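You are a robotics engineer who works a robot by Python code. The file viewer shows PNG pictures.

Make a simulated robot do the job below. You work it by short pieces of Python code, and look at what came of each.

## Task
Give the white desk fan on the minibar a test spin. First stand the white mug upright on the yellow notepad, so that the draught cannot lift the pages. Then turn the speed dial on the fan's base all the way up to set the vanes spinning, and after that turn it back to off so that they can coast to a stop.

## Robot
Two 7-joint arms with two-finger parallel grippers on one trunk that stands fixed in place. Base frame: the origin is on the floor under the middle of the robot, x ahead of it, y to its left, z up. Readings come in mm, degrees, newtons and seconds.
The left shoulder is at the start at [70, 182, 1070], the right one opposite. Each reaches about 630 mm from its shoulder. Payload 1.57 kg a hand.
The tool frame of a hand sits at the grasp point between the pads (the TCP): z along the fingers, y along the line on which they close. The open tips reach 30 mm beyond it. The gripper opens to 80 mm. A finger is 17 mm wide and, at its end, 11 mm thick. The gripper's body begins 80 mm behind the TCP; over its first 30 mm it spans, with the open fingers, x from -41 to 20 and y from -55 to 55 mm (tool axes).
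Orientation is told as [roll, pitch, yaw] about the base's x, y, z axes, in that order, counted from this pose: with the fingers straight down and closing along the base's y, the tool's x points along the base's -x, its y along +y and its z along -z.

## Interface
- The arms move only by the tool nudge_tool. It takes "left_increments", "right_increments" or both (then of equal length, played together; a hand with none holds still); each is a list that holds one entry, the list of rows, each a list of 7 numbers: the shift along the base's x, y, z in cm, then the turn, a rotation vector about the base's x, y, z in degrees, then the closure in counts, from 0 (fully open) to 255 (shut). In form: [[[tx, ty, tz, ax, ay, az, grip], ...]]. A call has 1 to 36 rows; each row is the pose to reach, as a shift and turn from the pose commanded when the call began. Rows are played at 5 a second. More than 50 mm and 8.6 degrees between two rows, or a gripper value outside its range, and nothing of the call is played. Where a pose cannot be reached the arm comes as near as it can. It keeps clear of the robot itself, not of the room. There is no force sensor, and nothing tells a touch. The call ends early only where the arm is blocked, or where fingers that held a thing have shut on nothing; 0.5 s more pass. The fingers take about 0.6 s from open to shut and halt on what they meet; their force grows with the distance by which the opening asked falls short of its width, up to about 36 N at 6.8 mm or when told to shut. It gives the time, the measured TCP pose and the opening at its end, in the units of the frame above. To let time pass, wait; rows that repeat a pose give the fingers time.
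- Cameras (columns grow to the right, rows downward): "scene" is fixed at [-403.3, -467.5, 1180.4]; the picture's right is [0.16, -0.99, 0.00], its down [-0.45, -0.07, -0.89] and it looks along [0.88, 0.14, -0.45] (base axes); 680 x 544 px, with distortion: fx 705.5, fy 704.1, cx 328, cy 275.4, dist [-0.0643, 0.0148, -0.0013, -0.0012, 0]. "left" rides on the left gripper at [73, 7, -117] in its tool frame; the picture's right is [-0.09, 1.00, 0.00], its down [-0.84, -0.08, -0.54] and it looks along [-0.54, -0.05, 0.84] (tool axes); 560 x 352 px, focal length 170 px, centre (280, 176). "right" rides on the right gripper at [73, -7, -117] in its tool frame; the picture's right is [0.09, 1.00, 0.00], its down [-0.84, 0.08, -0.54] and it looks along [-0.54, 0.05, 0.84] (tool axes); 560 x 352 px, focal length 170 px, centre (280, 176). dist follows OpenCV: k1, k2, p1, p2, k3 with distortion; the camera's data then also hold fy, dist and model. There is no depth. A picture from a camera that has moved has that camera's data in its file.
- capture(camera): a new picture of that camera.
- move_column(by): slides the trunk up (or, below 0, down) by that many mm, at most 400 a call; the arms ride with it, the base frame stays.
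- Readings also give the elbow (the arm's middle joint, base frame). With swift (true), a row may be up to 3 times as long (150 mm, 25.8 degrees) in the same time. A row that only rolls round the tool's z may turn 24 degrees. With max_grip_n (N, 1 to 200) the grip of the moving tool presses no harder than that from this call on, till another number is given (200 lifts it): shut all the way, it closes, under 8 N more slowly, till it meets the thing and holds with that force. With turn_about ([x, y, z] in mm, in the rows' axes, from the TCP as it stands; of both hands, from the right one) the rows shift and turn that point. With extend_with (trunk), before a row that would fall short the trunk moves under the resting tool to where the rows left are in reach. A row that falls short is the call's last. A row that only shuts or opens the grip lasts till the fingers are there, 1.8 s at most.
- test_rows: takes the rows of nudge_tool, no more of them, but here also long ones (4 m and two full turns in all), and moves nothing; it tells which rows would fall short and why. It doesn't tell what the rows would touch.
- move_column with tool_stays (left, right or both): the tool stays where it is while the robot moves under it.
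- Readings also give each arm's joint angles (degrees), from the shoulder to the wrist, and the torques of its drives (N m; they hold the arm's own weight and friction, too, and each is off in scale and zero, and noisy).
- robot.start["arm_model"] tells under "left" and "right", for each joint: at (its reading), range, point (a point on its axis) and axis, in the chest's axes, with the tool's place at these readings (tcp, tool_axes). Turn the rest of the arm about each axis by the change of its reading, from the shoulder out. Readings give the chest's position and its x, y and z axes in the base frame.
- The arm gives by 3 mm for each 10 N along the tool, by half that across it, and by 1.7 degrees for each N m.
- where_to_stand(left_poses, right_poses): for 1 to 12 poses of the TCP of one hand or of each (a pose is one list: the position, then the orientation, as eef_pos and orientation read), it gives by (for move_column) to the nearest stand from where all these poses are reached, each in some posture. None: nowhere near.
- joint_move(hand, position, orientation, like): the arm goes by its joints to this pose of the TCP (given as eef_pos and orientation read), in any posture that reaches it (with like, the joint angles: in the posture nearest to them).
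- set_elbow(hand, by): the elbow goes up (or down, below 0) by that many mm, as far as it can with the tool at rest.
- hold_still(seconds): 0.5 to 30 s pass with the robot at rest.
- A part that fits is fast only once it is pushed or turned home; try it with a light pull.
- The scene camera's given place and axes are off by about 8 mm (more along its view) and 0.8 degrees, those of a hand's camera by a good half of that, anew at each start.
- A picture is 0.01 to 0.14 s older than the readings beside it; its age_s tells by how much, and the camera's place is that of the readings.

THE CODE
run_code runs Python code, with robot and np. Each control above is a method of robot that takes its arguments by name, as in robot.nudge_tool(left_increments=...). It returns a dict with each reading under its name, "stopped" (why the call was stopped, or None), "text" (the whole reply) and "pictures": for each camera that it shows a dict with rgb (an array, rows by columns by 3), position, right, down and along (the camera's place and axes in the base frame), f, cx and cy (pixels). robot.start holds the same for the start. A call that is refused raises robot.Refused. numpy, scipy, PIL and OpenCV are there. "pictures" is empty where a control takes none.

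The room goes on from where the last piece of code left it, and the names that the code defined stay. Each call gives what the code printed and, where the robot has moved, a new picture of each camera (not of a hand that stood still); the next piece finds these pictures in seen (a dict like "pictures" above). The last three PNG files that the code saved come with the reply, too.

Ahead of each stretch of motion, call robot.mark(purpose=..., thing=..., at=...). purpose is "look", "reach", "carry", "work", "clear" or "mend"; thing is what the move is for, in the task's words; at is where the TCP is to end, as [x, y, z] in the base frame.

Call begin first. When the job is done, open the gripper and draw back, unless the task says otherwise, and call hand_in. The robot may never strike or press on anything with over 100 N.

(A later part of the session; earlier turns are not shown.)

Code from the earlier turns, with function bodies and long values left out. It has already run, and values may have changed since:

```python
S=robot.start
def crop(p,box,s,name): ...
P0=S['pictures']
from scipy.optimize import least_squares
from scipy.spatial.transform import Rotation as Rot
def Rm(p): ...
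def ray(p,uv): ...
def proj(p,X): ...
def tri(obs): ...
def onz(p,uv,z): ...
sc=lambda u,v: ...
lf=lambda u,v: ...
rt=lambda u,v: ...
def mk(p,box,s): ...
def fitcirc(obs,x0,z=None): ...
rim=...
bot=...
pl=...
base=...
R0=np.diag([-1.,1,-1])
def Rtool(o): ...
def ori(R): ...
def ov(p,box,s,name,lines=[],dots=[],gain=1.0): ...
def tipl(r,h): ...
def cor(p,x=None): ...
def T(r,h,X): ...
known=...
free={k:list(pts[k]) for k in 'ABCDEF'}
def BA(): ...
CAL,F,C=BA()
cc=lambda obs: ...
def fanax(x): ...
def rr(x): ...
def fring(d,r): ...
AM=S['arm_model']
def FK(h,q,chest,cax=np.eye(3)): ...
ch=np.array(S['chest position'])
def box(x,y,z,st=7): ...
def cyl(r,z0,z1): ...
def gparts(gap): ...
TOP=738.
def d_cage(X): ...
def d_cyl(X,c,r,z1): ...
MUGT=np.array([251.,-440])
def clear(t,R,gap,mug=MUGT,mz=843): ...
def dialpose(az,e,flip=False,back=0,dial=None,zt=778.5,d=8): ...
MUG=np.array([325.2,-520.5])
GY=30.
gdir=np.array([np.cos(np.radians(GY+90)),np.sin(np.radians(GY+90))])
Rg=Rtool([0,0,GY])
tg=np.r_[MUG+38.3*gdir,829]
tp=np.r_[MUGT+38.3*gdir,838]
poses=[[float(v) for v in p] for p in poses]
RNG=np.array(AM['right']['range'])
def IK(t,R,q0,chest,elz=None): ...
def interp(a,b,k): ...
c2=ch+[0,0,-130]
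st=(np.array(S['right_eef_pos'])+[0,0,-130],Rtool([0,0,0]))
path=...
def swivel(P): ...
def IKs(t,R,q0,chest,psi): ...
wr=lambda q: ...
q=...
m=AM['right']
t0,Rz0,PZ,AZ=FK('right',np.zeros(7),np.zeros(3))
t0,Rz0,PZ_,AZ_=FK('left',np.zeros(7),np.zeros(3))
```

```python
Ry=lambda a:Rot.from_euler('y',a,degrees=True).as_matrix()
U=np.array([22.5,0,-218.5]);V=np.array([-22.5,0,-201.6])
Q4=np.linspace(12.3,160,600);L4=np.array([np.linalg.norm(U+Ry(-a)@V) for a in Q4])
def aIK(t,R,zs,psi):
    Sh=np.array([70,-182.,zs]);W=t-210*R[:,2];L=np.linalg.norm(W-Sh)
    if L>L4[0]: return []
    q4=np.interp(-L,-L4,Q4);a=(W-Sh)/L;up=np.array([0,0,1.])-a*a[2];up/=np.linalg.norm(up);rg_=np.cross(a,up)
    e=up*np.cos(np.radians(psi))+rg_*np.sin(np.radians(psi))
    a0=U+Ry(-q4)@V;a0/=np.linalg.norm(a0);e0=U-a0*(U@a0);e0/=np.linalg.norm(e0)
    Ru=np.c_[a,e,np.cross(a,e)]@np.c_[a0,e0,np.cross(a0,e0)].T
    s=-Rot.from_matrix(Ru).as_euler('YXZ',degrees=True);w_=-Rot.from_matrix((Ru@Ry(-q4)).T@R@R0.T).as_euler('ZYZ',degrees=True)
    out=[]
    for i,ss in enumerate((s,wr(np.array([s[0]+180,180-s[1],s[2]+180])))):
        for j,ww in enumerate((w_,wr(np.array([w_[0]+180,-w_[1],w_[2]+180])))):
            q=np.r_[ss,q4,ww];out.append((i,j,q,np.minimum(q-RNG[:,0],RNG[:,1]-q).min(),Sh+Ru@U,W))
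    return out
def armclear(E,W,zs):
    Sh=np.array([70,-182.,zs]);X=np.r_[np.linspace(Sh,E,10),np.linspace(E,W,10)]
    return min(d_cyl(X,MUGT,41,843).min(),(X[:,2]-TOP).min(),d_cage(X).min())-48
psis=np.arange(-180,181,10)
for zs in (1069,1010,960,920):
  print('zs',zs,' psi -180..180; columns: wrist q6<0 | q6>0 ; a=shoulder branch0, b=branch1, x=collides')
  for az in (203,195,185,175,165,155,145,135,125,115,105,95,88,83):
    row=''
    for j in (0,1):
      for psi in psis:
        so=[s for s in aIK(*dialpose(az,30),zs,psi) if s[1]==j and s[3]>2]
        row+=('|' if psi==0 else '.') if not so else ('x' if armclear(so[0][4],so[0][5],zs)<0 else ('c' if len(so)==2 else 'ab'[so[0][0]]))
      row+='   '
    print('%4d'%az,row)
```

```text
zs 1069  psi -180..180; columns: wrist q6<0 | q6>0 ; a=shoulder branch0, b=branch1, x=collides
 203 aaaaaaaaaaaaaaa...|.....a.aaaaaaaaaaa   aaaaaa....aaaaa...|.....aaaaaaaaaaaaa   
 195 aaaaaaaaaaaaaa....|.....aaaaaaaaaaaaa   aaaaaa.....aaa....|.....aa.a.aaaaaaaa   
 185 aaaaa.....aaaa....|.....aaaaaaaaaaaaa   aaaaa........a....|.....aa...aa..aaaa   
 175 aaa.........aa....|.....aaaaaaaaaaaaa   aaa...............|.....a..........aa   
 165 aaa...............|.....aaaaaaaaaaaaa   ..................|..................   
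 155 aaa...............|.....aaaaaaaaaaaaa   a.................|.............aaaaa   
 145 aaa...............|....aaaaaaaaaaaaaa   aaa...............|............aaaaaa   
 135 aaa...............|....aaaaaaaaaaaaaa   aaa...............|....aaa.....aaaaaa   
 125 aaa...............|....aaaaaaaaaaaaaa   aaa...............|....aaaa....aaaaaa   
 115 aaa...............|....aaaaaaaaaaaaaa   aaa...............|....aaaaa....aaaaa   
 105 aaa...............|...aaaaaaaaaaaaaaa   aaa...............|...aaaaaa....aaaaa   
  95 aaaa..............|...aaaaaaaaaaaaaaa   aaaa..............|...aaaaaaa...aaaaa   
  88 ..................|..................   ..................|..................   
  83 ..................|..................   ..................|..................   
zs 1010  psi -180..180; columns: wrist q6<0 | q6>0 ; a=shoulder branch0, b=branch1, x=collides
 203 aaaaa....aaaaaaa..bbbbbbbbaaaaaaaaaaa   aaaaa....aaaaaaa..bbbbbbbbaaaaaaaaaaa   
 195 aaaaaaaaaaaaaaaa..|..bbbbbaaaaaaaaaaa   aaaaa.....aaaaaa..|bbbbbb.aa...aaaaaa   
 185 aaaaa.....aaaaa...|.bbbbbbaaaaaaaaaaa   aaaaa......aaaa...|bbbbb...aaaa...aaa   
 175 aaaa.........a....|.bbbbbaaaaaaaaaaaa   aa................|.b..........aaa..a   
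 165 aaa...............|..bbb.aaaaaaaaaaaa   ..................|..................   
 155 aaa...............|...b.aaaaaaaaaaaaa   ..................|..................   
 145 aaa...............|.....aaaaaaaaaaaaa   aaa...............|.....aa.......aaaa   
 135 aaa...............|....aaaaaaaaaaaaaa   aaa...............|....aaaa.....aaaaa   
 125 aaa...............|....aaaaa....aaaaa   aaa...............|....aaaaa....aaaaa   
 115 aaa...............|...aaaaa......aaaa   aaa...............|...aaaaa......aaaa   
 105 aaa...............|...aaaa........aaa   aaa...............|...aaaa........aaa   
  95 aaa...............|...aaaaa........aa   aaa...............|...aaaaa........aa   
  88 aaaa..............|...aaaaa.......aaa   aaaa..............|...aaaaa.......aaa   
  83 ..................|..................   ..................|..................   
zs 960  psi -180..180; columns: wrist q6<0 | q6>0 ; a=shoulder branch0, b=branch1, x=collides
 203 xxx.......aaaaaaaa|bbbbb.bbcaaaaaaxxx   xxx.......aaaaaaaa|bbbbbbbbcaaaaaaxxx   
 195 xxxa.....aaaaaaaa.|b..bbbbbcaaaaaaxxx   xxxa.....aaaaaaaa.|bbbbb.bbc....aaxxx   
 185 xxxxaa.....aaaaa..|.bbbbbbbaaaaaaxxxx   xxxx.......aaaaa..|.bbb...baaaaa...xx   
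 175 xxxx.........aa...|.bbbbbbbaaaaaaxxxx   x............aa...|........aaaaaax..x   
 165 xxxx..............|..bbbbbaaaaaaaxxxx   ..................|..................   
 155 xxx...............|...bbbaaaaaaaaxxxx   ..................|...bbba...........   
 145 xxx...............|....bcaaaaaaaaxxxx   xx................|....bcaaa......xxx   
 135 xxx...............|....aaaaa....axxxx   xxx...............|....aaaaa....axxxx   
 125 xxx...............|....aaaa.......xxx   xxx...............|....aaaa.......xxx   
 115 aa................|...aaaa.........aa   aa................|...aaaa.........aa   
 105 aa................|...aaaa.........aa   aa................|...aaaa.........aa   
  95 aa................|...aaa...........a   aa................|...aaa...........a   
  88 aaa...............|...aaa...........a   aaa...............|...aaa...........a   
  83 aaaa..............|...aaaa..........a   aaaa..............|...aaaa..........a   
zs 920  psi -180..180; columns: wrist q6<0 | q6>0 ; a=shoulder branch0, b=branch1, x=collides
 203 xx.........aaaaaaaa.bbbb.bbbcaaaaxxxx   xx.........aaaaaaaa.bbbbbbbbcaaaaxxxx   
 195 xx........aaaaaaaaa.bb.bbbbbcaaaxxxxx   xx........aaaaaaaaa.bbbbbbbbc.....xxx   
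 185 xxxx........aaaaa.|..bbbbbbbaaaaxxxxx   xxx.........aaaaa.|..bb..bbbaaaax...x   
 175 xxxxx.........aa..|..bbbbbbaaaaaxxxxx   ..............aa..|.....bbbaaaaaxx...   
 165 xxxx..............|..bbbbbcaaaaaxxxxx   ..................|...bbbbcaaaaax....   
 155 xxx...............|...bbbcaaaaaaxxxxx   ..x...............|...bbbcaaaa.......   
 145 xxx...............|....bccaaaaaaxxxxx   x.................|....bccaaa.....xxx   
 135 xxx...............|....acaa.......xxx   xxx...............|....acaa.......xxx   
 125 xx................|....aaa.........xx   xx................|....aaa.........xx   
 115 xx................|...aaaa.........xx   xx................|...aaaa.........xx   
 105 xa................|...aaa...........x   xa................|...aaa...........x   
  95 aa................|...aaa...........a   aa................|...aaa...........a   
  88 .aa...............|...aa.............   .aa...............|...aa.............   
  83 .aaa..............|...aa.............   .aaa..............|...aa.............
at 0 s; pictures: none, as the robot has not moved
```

```python
MUGT=np.array([247.,-444.5]);tp=np.r_[MUGT+38.3*gdir,838]
for a in (88,86,84):
    t,R=dialpose(a,29);print(a,robot.where_to_stand(right_poses=[[float(v) for v in np.r_[t,ori(R)]]])['text'])
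def fmap(pp,zs):
  for t,R in pp:
    row=''
    for j in (0,1):
      for psi in psis:
        so=[s for s in aIK(t,R,zs,psi) if s[1]==j and s[3]>2]
        row+=('|' if psi==0 else '.') if not so else ('c' if len(so)==2 else ('ab' if so[0][2][2]>0 else 'AB')[so[0][0]])
      row+='   '
    print(row,np.round(t),np.round(ori(R)))
print([ (s[0],s[1],s[2]) for s in aIK(tg,Rg,984,100)])
for zs in (1069,984):
    print(zs)
    st=(np.array([77.5,-466,zs-80]),Rtool([0,0,0]))
    pp=[st]+interp(st,(tg+[0,0,55],Rg),4)+[(tg,Rg),(tp,Rg),(tp+[0,0,55],Rg)]+interp((tp+[0,0,55],Rg),dialpose(208,29),5)+[dialpose(a,29) for a in (190,170,150,130,110,95,87)]
    fmap(pp,zs)
```

```text
88 by: -200.0
86 by: None
84 by: None
[(0, 0, array([ 104. ,   79.2,  -91.1,   57.6,   85.4, -102. ,  -52. ])), (0, 1, array([104. ,  79.2, -91.1,  57.6, -94.6, 102. , 128. ])), (1, 0, array([ -76. ,  100.8,   88.9,   57.6,   85.4, -102. ,  -52. ])), (1, 1, array([-76. , 100.8,  88.9,  57.6, -94.6, 102. , 128. ]))]
1069
........aaaaaaaaa.|.......BBB........   ........aaaaaaaaa.|.......BBB........    [  78. -466.  989.] [0. 0. 0.]
........aaaaaaaaa.|....BBBBBB........   ........aaaaaaaaaa|....BBBBBB........    [ 135. -471.  963.] [0. 0. 7.]
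........aaaaaaaaa.|.BBBBBBBBB........   ........aaaaaaaaaaa.BBBBBBBBB........    [ 192. -477.  936.] [ 0.  0. 15.]
.......aaaaaaaaaa.|.cBBBBBBBBc.......   .......aaaaaaaaaaacccBBBBBBBBc.......    [ 249. -482.  910.] [ 0.  0. 22.]
.....aaaaaaaaaaaa.|.BBBbbbcAAAAA.....   .....aaaaaaaaaaaacBBBBBbbbcAAAAA.....    [ 306. -487.  884.] [ 0.  0. 30.]
...aaaaaaaaaaaaac.|.BBbbbcAAAAAAaa...   ...aaaaaaaaaaaaacBBBBBbbbcAAAAAAaa...    [ 306. -487.  829.] [ 0.  0. 30.]
......aaaaaaaaaaaa|ccBBBBBBBccc......   ......aaaaaaaaaaaaaccBBBBBBBccc......    [ 228. -411.  838.] [ 0.  0. 30.]
.......aaaaaaaaaa.|.BBBBBBBBBc.......   .......aaaaaaaaaaaaaBBBBBBBBBc.......    [ 228. -411.  893.] [ 0.  0. 30.]
........aaaaaaaaaaa..BBBBBBBBcc......   ........aaaaaaaaaaaaBBBBBBBBBcc......    [ 269. -389.  874.] [ -0. -12.  30.]
.........aaaaaaaaaac..BBBBBBcccca....   .........aaaaaaaaaaccBBBBBBBcccca....    [ 309. -367.  856.] [ -0. -24.  29.]
.........aaaaaaaaacccc.BBBBcccccaaaa.   .........aaaaaaaaaccccBBBBBcccccaaaa.    [ 350. -345.  837.] [ -0. -37.  29.]
aaa......aaaaaaaaBBBBBB.BBaaaaaaaaaaa   aaa......aaaaaaaaBBBBBBBBBaaaaaaaaaaa    [ 391. -323.  819.] [ -0. -49.  29.]
aaaaaaaaaaaaaaa...|....AA.AAAaaaaaaaa   aaaaaa...aaaaaa...|....AAAAAAaaaaaaaa    [ 431. -301.  800.] [  0. -61.  28.]
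aaaaaaaaaaaaaa....|.....AAAAAaaaaaaaa   aaaaaa......aa....|.....AA..A..aaaaaa    [ 430. -296.  800.] [ -0. -61.  10.]
aaa...............|.....AAAAAAAAaaaaa   ..................|..................    [ 430. -289.  800.] [  0. -61. -10.]
aaa...............|.....AAAAAAAAAAAAa   aaa...............|............AAAAAa    [ 432. -283.  800.] [ -0. -61. -30.]
AAa...............|....AAAAAAAAAAAAAA   AAa...............|....AAA.....AAAAAA    [ 436. -279.  800.] [ -0. -61. -50.]
AAa...............|....AAAAAAAAAAAAAA   AAa...............|....AAAAA....AAAAA    [ 441. -275.  800.] [  0. -61. -70.]
AAaa..............|...AAAAAAAAAAAAAAA   AAaa..............|...AAAAAAA...AAAAA    [ 446. -274.  800.] [ -0. -61. -85.]
..................|..................   ..................|..................    [ 449. -274.  800.] [  0. -61. -93.]
984
........aaaaaaaaa.|.......BBB........   ........aaaaaaaaa.|.......BBB........    [  78. -466.  904.] [0. 0. 0.]
........aaaaaaaaa.|....BBBBBB........   ........aaaaaaaaaa|....BBBBBB........    [ 135. -471.  899.] [0. 0. 7.]
........aaaaaaaaa.|..BBBBBBBB........   ........aaaaaaaaaa|..BBBBBBBB........    [ 192. -477.  894.] [ 0.  0. 15.]
........aaaaaaaaa.|.BBBBBBBBB........   ........aaaaaaaaaaacBBBBBBBBB........    [ 249. -482.  889.] [ 0.  0. 22.]
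.......aaaaaaaaaa.|.BBBbbbbccA.......   .......aaaaaaaaaaacBBBBbbbbccA.......    [ 306. -487.  884.] [ 0.  0. 30.]
......aaaaaaaaaaa.|.BBBBbbccAAA......   ......aaaaaaaaaaaccBBBBBbbccAAA......    [ 306. -487.  829.] [ 0.  0. 30.]
........aaaaaaaaa.|..BBBBBBBB........   ........aaaaaaaaaaa..BBBBBBBB........    [ 228. -411.  838.] [ 0.  0. 30.]
........aaaaaaaaa.|...BBBBBBB........   ........aaaaaaaaaa|...BBBBBBB........    [ 228. -411.  893.] [ 0.  0. 30.]
.........aaaaaaaaa|...BBBBBBBB.......   .........aaaaaaaaaa...BBBBBBBB.......    [ 269. -389.  874.] [ -0. -12.  30.]
..........aaaaaaaaa...BBBBBBBcca.....   ..........aaaaaaaaa..BBBBBBBBcca.....    [ 309. -367.  856.] [ -0. -24.  29.]
..........aaaaaaaaaaB..BBBBBBccaaa...   ..........aaaaaaaaaaBBBBBBBBBccaaa...    [ 350. -345.  837.] [ -0. -37.  29.]
...........aaaaaaaaccBB.BBBBccaaaaaa.   ...........aaaaaaaaccBBBBBBBccaaaaaa.    [ 391. -323.  819.] [ -0. -49.  29.]
aaa........aaaaaa.BBBBBB.Baaaaaaaaaaa   aaa........aaaaaa.BBBBBBBBaaaaaaaaaaa    [ 431. -301.  800.] [  0. -61.  28.]
aaaaaaaaaaaaaaaa..|..BBBBBBaaaaaaaaaa   aaaaa.....aaaaaa..|BBBBB..Baaa...aaaa    [ 430. -296.  800.] [ -0. -61.  10.]
aaaa..............|..BbbbbAAAAAaaaaaa   ..................|..................    [ 430. -289.  800.] [  0. -61. -10.]
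aaa...............|...bbAAAAAAAAAAAAa   a.................|...bbA.........AAa    [ 432. -283.  800.] [ -0. -61. -30.]
AAa...............|....AAAAA....AAAAA   AAa...............|....AAAAA....AAAAA    [ 436. -279.  800.] [ -0. -61. -50.]
AA................|...AAAA........AAA   AA................|...AAAA........AAA    [ 441. -275.  800.] [  0. -61. -70.]
AAa...............|...AAAA.........AA   AAa...............|...AAAA.........AA    [ 446. -274.  800.] [ -0. -61. -85.]
Aaa...............|...AAAA.........AA   Aaa...............|...AAAA.........AA    [ 449. -274.  800.] [  0. -61. -93.]
at 0 s; pictures: scene
```

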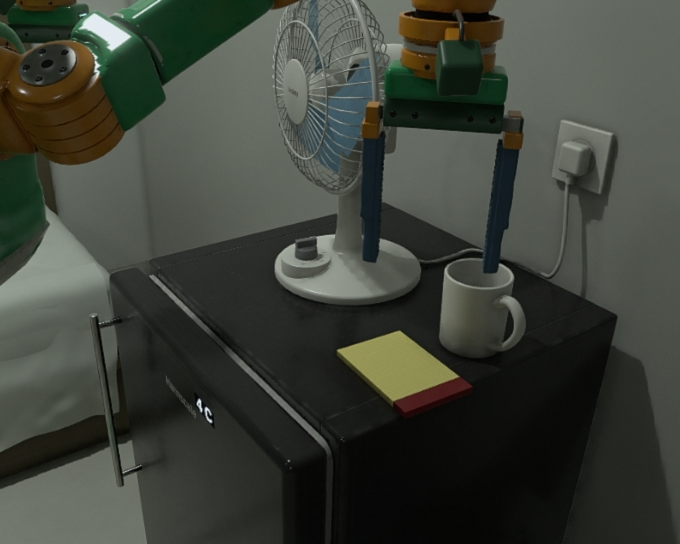

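```python
def pose(r,h='right'): return np.array(r[h+'_eef_pos']),Rtool(r[h+'_orientation'])
def rows(cur,pp,grip):
    g=np.broadcast_to(grip,len(pp))
    return [[[float(v) for v in np.r_[(t-cur[0])/10,Rot.from_matrix(R@cur[1].T).as_rotvec(degrees=True)]]+[int(round(x))] for (t,R),x in zip(pp,g)]]
cur=pose(S)
d=np.array([.7,-.714])
pp=[(np.r_[np.array([70,-182])+d*L,859.],Rtool([0,0,20])) for L in (380,395,400,405,410,414,418,421,425)]
r=robot.test_rows(right_increments=rows(cur,pp,0));print(r['text']);print({k:v for k,v in r.items() if k not in('text','pictures')})
pp=[(tg+[0,0,55],Rg),(tg,Rg),(tg+[0,0,30],Rg),(tp+[0,0,20],Rg),(tp,Rg),(tp+[0,0,55],Rg)]
print(robot.test_rows(right_increments=rows(cur,pp,0))['text'])
# camera body overlay
rc,dc,ac=np.array([.09,1,0]),np.array([-.84,.08,-.54]),np.array([-.54,.05,.84])
def cbox(w,a0,a1,c=np.array([73,-7,-117.])):
    return [[T(S,'right',c+i*w*rc+j*w*dc+a*ac) for i,j in((1,1),(1,-1),(-1,-1),(-1,1),(1,1))] for a in(a0,a1)]
aa=np.linspace(0,2*np.pi,40)
ov(cor(P0['scene']),(360,0,540,160),7,'a.png',cbox(14,0,-28)+[[T(S,'right',[37*np.cos(x),37*np.sin(x),z]) for x in aa] for z in(-155,)]+[[T(S,'right',p) for p in([20,-44,z],[20,44,z],[-41,44,z],[-41,-44,z],[20,-44,z])] for z in(-80,-122)],gain=1.5)
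```

```text
every row is in reach
{'stopped': None, 'every row is in reach': ''}
every row is in reach
at 0 s; pictures: scene, a.png
```

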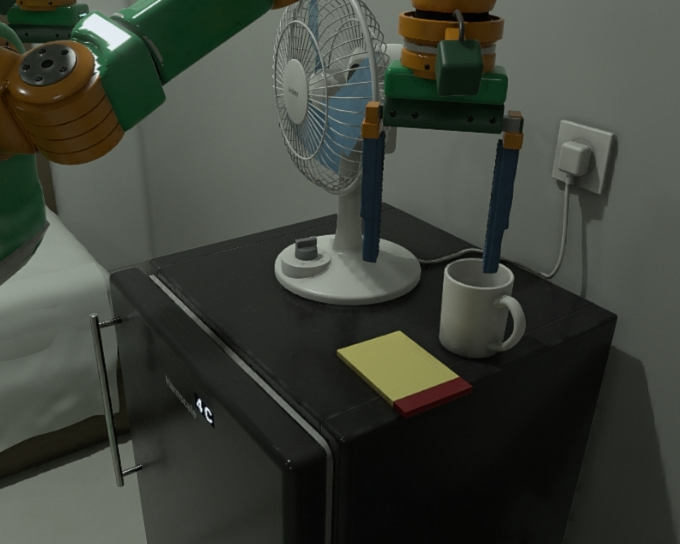

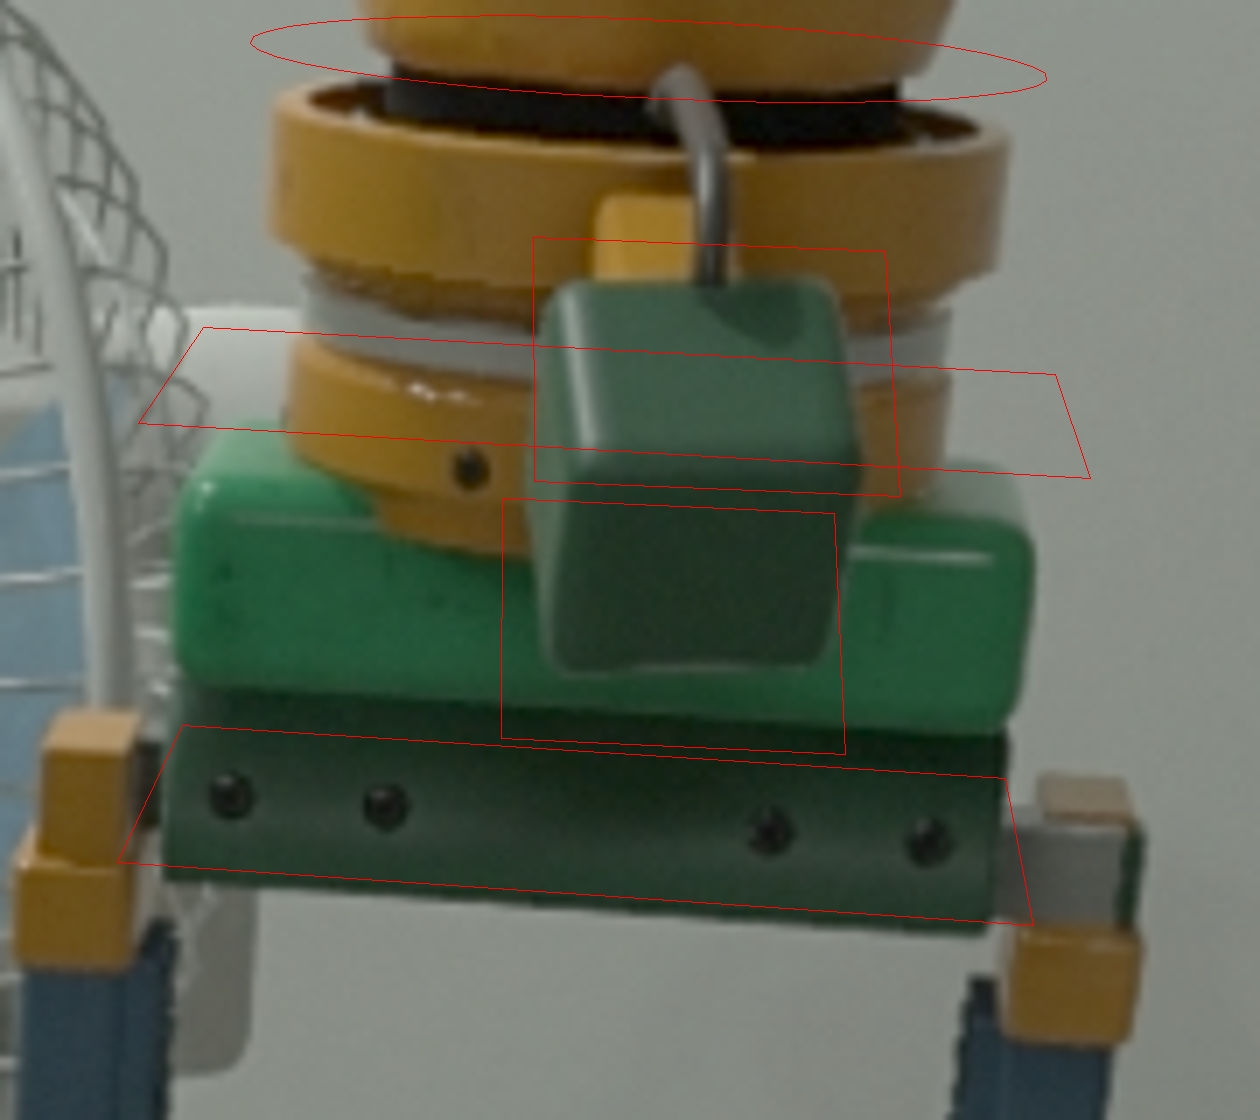

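```python
def ease(k):
    s=np.linspace(0,1,k+1)[1:];return .5-.5*np.cos(np.pi*s)
def line(a,b,k):
    rv=Rot.from_matrix(b[1]@a[1].T).as_rotvec()
    return [(a[0]+(b[0]-a[0])*s,Rot.from_rotvec(rv*s).as_matrix()@a[1]) for s in ease(k)]
def show(r,h='right'):
    print('t',r['time'],'stopped',r['stopped'],[(k,r[h+'_'+k]) for k in('eef_pos','orientation','finger_gap','joint angles','joint torques','elbow')],r['chest position'])
CMD={'right':pose(S),'left':pose(S,'left')}
def go(pp,grip,**kw):
    r=robot.nudge_tool(right_increments=rows(CMD['right'],pp,grip),**kw)
    CMD['right']=pp[-1] if r['stopped'] is None else pose(r);show(r);return r
pre=(tg+[0,0,57],Rg)
robot.mark(purpose='reach',thing='white mug',at=[float(v) for v in tg])
r1=go(line(CMD['right'],pre,12),120*ease(12))
```

```text
t 3.5 stopped None [('eef_pos', [306.3, -488.0, 886.3]), ('orientation', [0.1, -0.1, 29.9]), ('finger_gap', 42.0), ('joint angles', [100.2, 22.7, 93.8, 62.1, 78.3, 87.5, 65.8]), ('joint torques', [5.8, -1.05, -2.71, -0.52, 0.0, -0.07, -0.05]), ('elbow', [257.6, -287.2, 1103.7])] [3.5, -1.8, 1069.5]
at 4 s; pictures: scene, right
```

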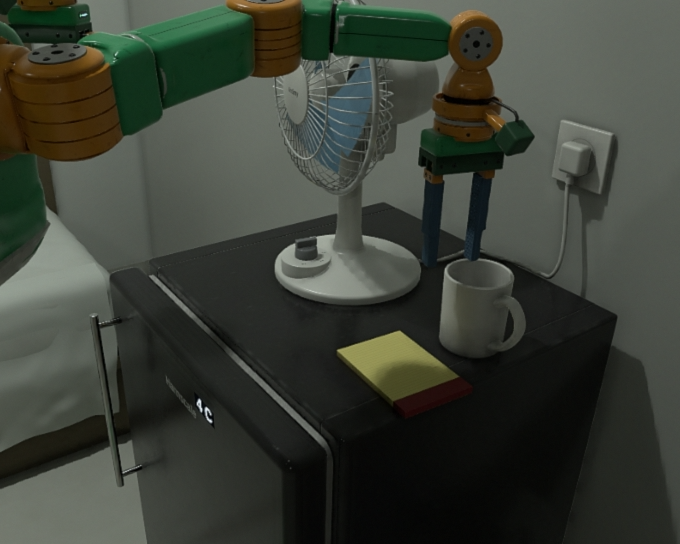

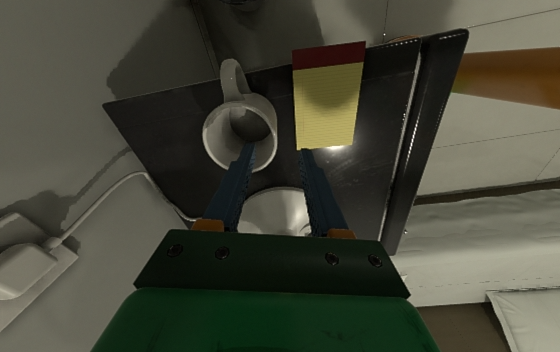

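```python
def grab(cams=('scene','right','left')):
    o={}
    for c in cams:
        o[c]=robot.capture(camera=c)['pictures'][c];o[c]['cam']=c
    return o
P1=grab()
circ3=lambda c,r,z:np.c_[c[0]+r*np.cos(aa),c[1]+r*np.sin(aa),z+0*aa]
L=[circ3(MUG,40.6,834),np.array([F[k] for k in 'ABCDA']),np.array([F['E'],F['F']])]+tipl(r1,'right')
ov(cor(P1['right']),(180,30,400,240),6,'a.png',L,gain=1.5)
ov(cor(P1['scene']),(400,0,560,310),4,'b.png',L,gain=1.5)
ov(cor(P1['left']),(0,0,280,352),3,'c.png',L,gain=1.5)
```

```text
at 4 s; pictures: a.png, b.png, c.png
```

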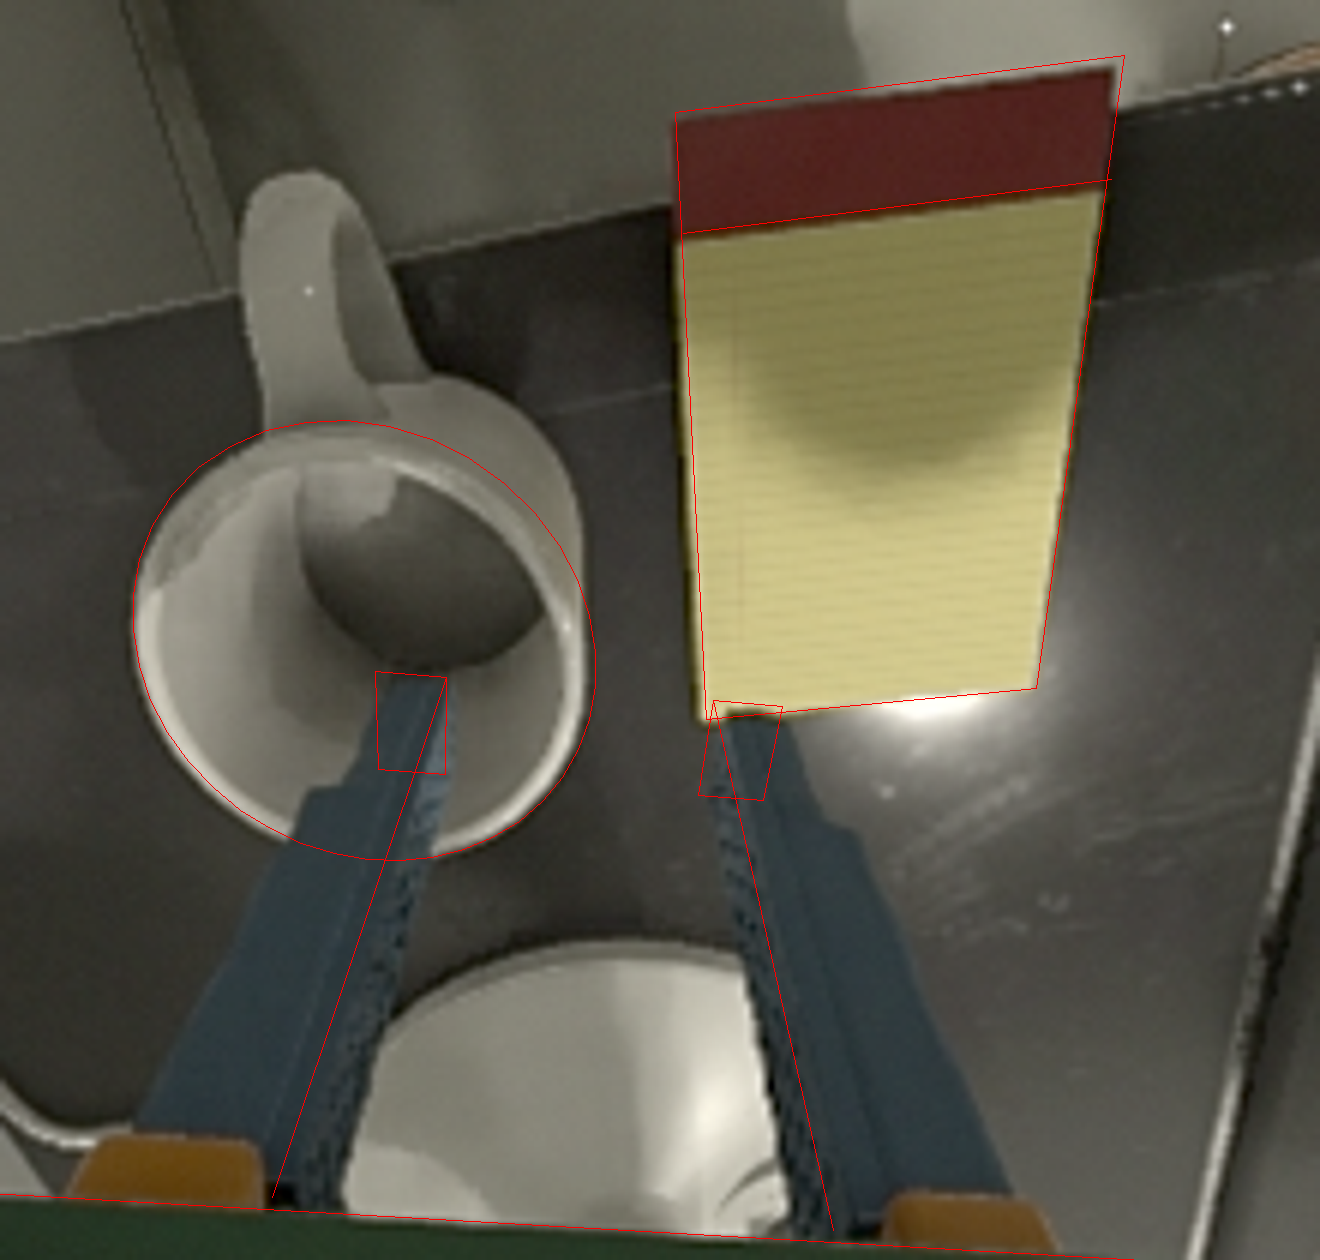

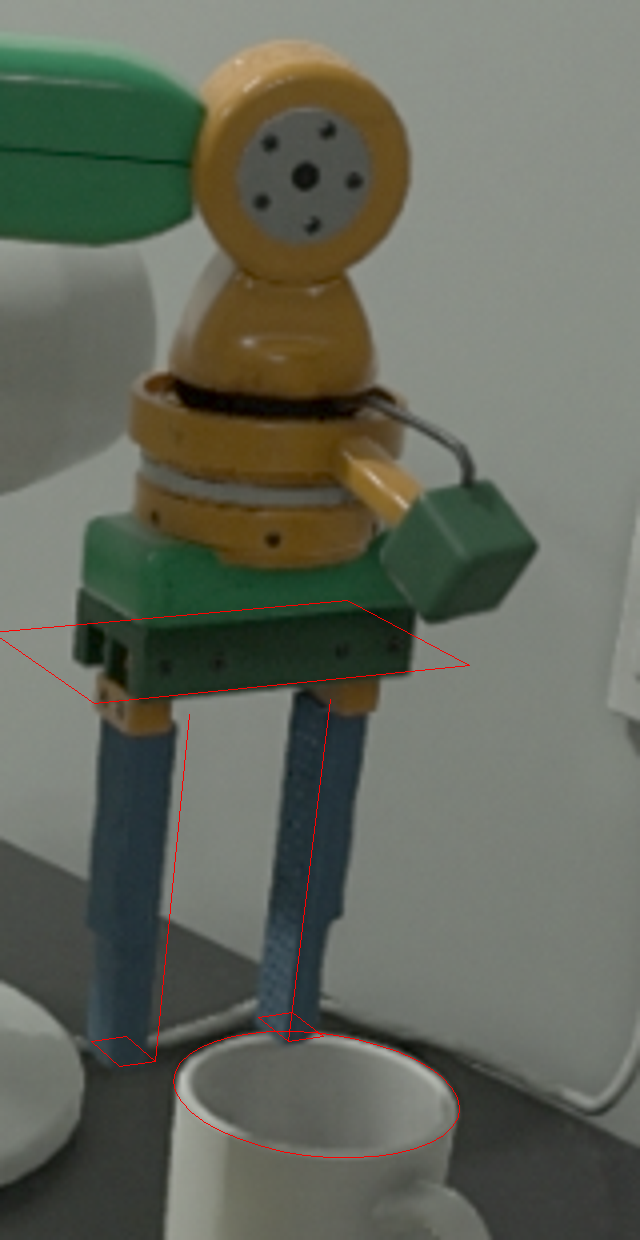

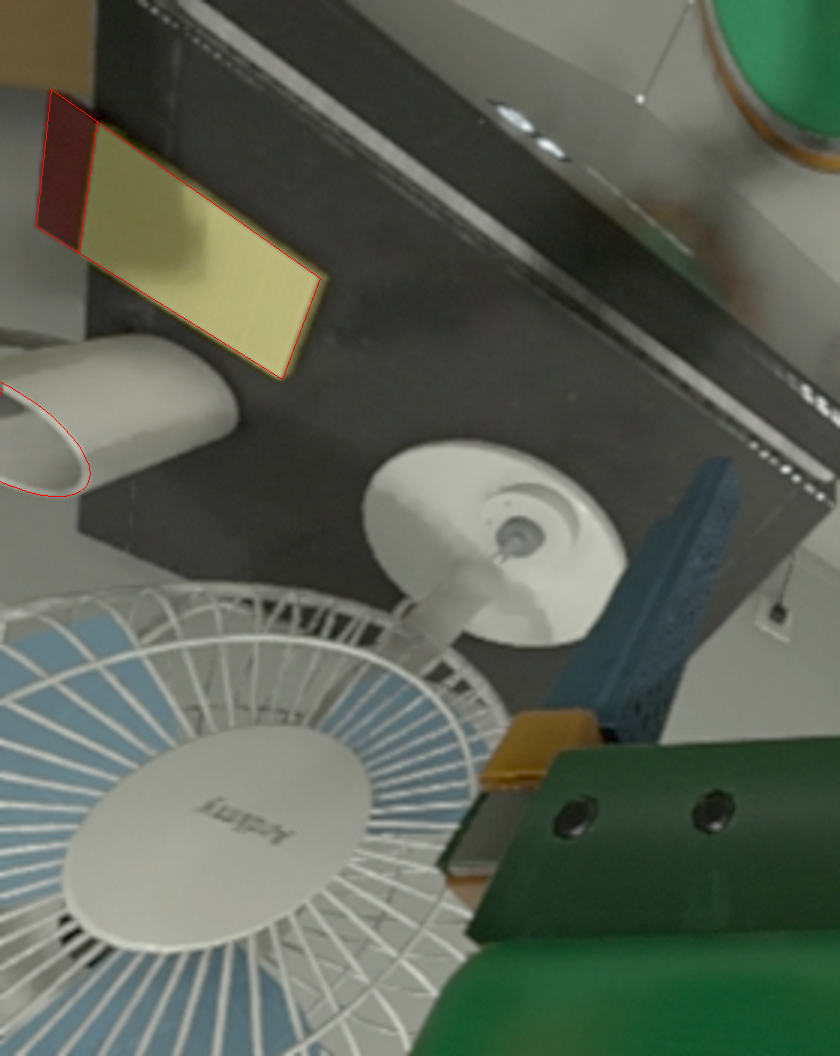

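```python
r1a=mk(P1['right'],(180,30),6)
for k,uv in dict(A=(1036,689),C=(675,122),D=(1115,68),E=(1103,190),F=(681,241)).items(): free[k].append(r1a(*uv))
rim2=rim+[r1a(*uv) for uv in[(137,620),(160,720),(220,800),(280,838),(450,852),(530,805),(580,725),(588,660),(565,570),(500,485),(420,440),(340,426),(250,442),(175,505)]]
bot2=bot+[r1a(*uv) for uv in[(450,377),(510,400),(560,450),(581,510)]]
circ={'rim':(rim2,C['rim']),'bot':(bot2,C['bot'])}
g=r1['right_finger_gap']/2
known+=[(r1a(452,678),T(r1,'right',[8.5,-g,30]))]
CAL,F,C=BA()
print('plinth',*fitcirc(cc(pl),[460,-296,760,35]));print('base',*fitcirc(cc(base),[496,-350,740,107]))
inn=[r1a(*uv) for uv in[(160,630),(185,725),(240,795),(450,832),(520,785),(563,700),(555,620),(500,530),(410,472),(310,462),(215,510)]]
print(fitcirc(cc(inn),[325,-520,834,36],z=C['rim'][2]))
```

```text
known scene [ 1.1 -0.4]
known scene [-0.6 -1.1]
known right [-0.1 -0.1]
known right [-0.7 -0.4]
known right [-0.1  0. ]
known right [-0.8 -0.1]
known left [ 0.3 -0.4]
known left [-0.9 -0.4]
known left [-1.4  0.3]
known left [0.5 0.2]
known right [-0.9  0.1]
A [ 267.3 -365.5  745.3] [-0.5  0.1 -1.7  0.2  0.1  0.1 -0.3  0.2]
B [ 326.5 -433.7  745.4] [-0.1 -0.1 -0.1  0.2 -0.2 -0.5]
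C [ 224.5 -522.1  745.5] [-0.2  0.2 -0.3  0.2  0.3  0.1 -0.2 -0.1]
D [ 166.  -454.4  744.6] [ 0.3 -0.2  0.7 -0.8 -0.1  1.   0.1 -0.2]
E [ 181.  -440.4  745.5] [ 0.1 -0.   0.2  0.   0.   0.4  0.2 -0.2]
F [ 240.1 -508.2  745.6] [ 0.3  0.3  0.1  0.1  0.7  0.1 -0.  -0. ]
htop [362.5  -6.4 696.2] [-0.5  0.3  0.   0.9 -1.   0.3]
hbot [363.6  -4.6 377. ] [ 0.2 -0.1 -0.1 -0.4  0.8 -0.3]
m2 [ 439.1 -316.1  775.3] [-0.  -0.2 -0.1 -0.1]
m3 [ 424.1 -293.8  775.3] [ 0.1  0.1  0.2 -0. ]
ptr [ 455.8 -300.1  801.5] [ 0.1 -0.2  0.2 -0.3]
logo [ 440.4 -277.2 1002.3] [ 0.  -0.2  0.  -0.1]
tile [324.8 250.8  -0. ] [-0.   0.1  0.  -0.1]
rim [ 326.6 -520.6  832.7   40.6] [-0.9 -0.4  0.5  1.4 -0.4 -1.2  0.4  1.1 -0.5 -1.5 -0.1 -0.   0.2 -0.   0.5  0.2  1.8  0.4  2.2 -0.5 -0.1  0.1 -0.7 -0.7 -0.2  0.6  0.5 -0.4 -0.9 -0.7 -0.5
 -0.1  0.5  0.5  0.2  0.2 -0.7]
bot [ 326.3 -520.1  740.3   37.2] [-0.   0.4  1.   0.5 -1.  -0.7  0.8  0.3 -0.4 -1.2 -0.2 -0.3  0.1  0.5  0.1]
[2.06, -4.32, -18.21, -0.19, 0.56, 1.28, 2.85, 3.27, -1.44, 0.4, -0.14, -0.15, -6.7, 1.28, 2.12, -0.3, 0.14, 0.16, 18.59, 18.33, 33.38, -87.12]
plinth [ 448.6 -291.9  774.    33.7] [ 0.6  0.3 -0.7  0.  -0.   0.4  0.8 -0.3 -1.6  2.2 -1.3 -0.4  0. ]
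base [ 487.7 -344.3  750.8  106. ] [-1.3  3.9  1.9  0.4 -3.4 -1.1  0.7  2.7 -0.1 -2.4 -1.6 -1.3 -0.5 -1.   1.1 -0.7 -2.3  5.   0. ]
(array([ 327.1, -520.6,  834. ,   35.9]), array([-0.3, -0. ,  0.9, -0.3, -0.5,  0.2,  0.1,  0.2,  0.4,  0.1, -0.7,  0. ]))
at 4 s; pictures: none, as the robot has not moved
```

```python
MUG=np.array([326.7,-520.5]);tg=np.r_[MUG+37.6*gdir,829]
r2=go(line(CMD['right'],(tg,Rg),5)+[(tg,Rg)],[120]*5+[255])
```

```text
t 5.6 stopped None [('eef_pos', [305.6, -488.5, 831.1]), ('orientation', [-0.3, -0.1, 30.1]), ('finger_gap', 6.0), ('joint angles', [92.1, 23.3, 100.8, 62.1, 83.1, 80.3, 65.4]), ('joint torques', [4.66, -0.09, -1.94, -0.44, -0.02, 0.05, 0.0]), ('elbow', [260.2, -289.4, 1072.9])] [2.8, -1.0, 1069.4]
at 6 s; pictures: scene, right
```

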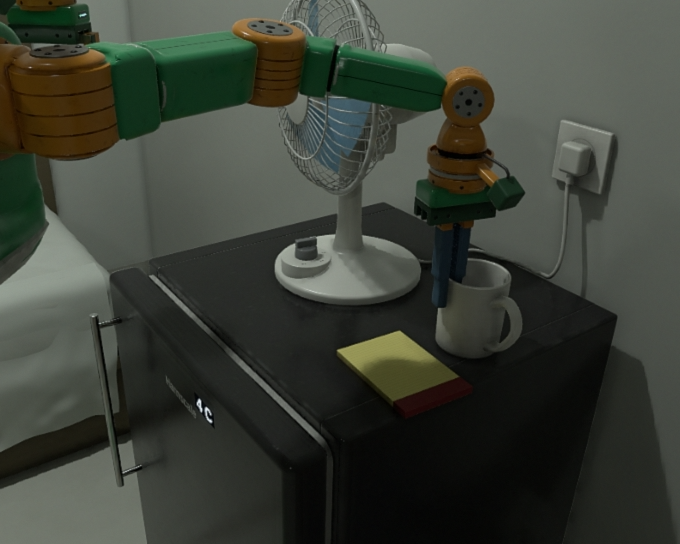

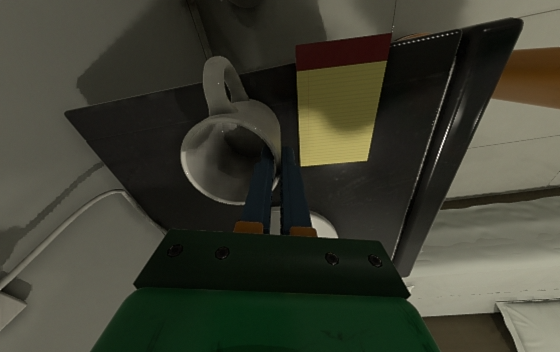

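```python
P2=grab()
L=[circ3(MUG,40.6,832.7),circ3(MUG,37.2,740.3)]
ov(cor(P2['scene']),(425,240,535,370),8,'a.png',L,gain=1.5)
ov(cor(P2['right']),(165,45,325,220),6,'b.png',L,gain=1.7)
pc=cor(P0['scene'])
for k,uv in(('A',sc(308,624)),('D',sc(580,876)),('C',sc(848,768))):
    zz=np.arange(725,745,.1);q=proj(pc,np.c_[np.tile(F[k][:2],(len(zz),1)),zz]);print(k,zz[np.argmin(abs(q[:,1]-uv[1][1]))])
```

```text
A 737.0000000000027
D 736.6000000000026
C 738.100000000003
at 6 s; pictures: a.png, b.png
```

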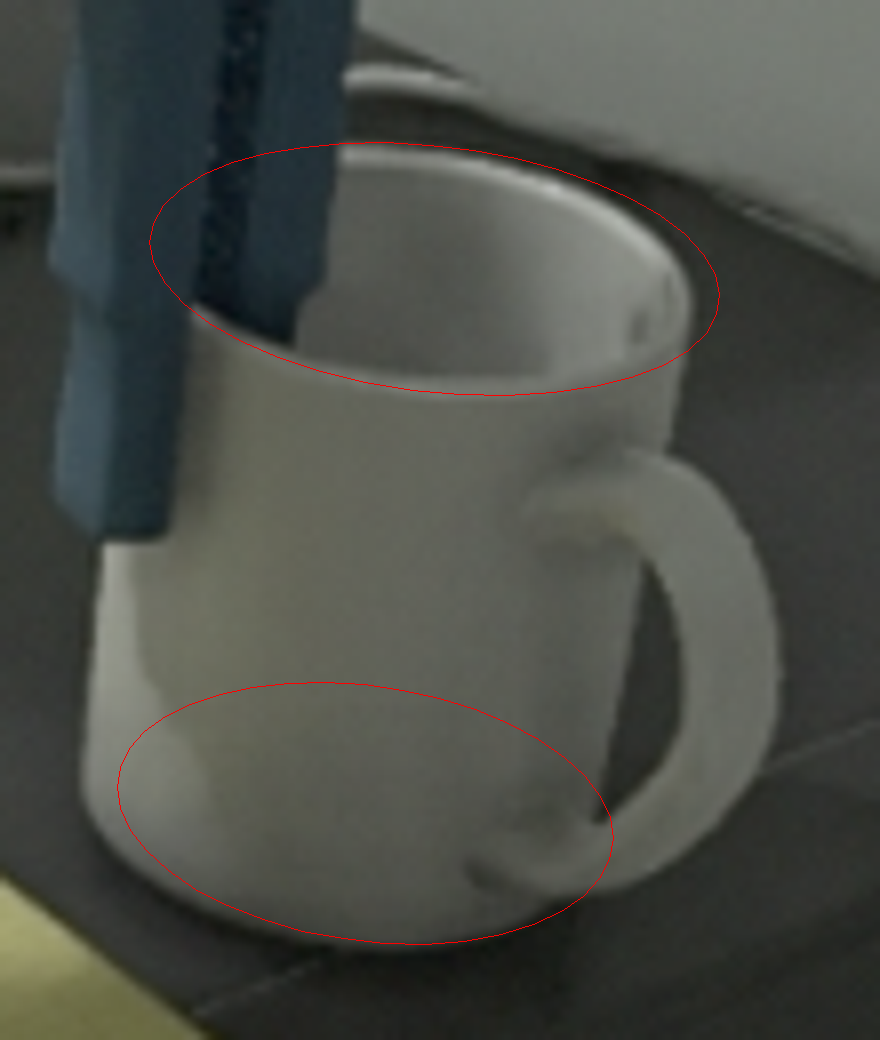

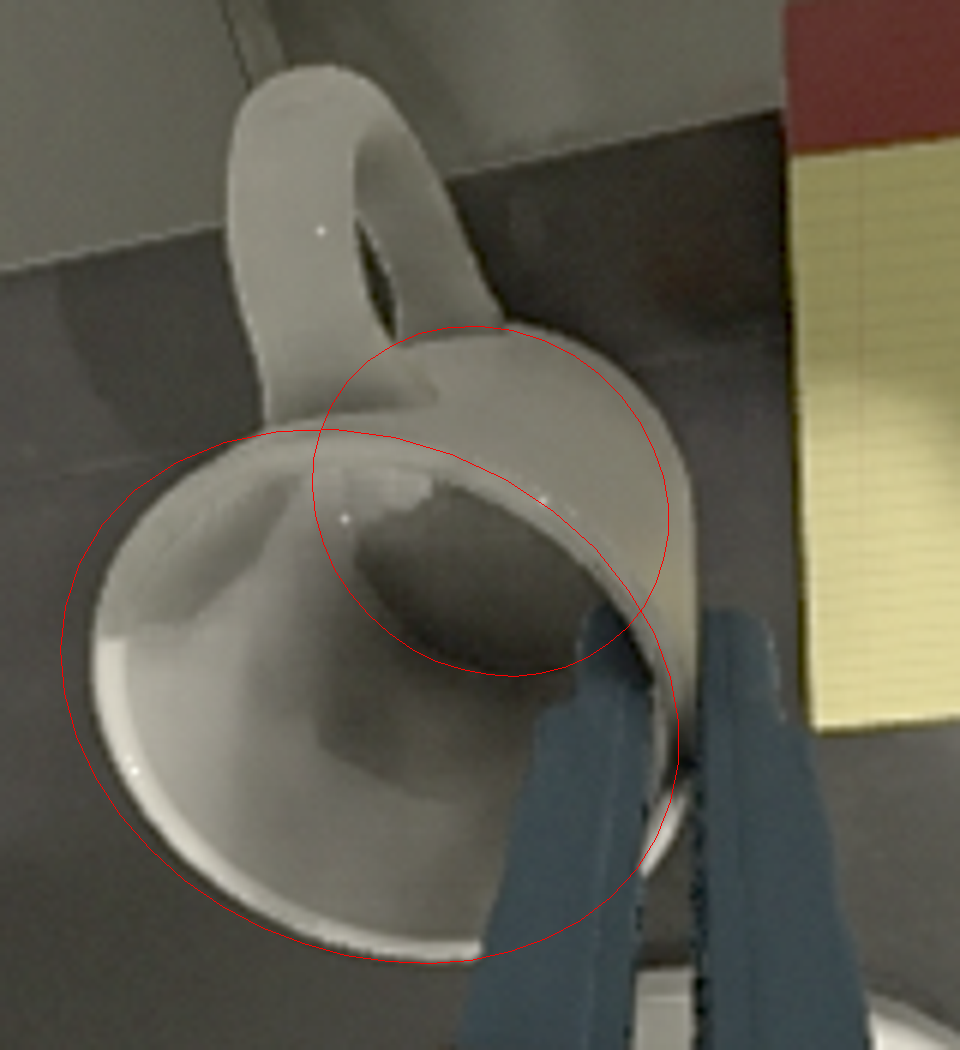

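```python
MUGT=np.array([248.,-442.5]);tp=np.r_[MUGT+35*gdir,837.3]
zs_=[836,848,857,861,862,861,858,852,845,840,837.3]
fs=[0,0,.08,.25,.5,.75,.92,1,1,1,1]
pp=[(np.r_[tg[:2]+(tp-tg)[:2]*f,z],Rg) for f,z in zip(fs,zs_)]
robot.mark(purpose='carry',thing='white mug',at=[float(v) for v in tp])
r3=go(pp,255)
P3=grab()
L=[circ3(MUGT,40.6,840.7),circ3(MUGT,37.2,748.3),np.array([F[k] for k in 'ABCDA'])]
ov(cor(P3['scene']),(320,260,490,430),6,'a.png',L,gain=1.3)
ov(cor(P3['left']),(0,10,140,150),6,'b.png',L,gain=1.3)
```

```text
t 8.2 stopped None [('eef_pos', [228.0, -411.7, 838.5]), ('orientation', [-0.1, 0.0, 30.0]), ('finger_gap', 5.7), ('joint angles', [97.8, 4.7, 100.5, 110.5, 86.8, 76.9, 35.9]), ('joint torques', [4.16, -0.48, -2.8, -0.39, 0.02, -0.11, 0.02]), ('elbow', [283.4, -223.7, 1095.0])] [2.9, -0.9, 1069.4]
at 8 s; pictures: scene, right, a.png, b.png
```

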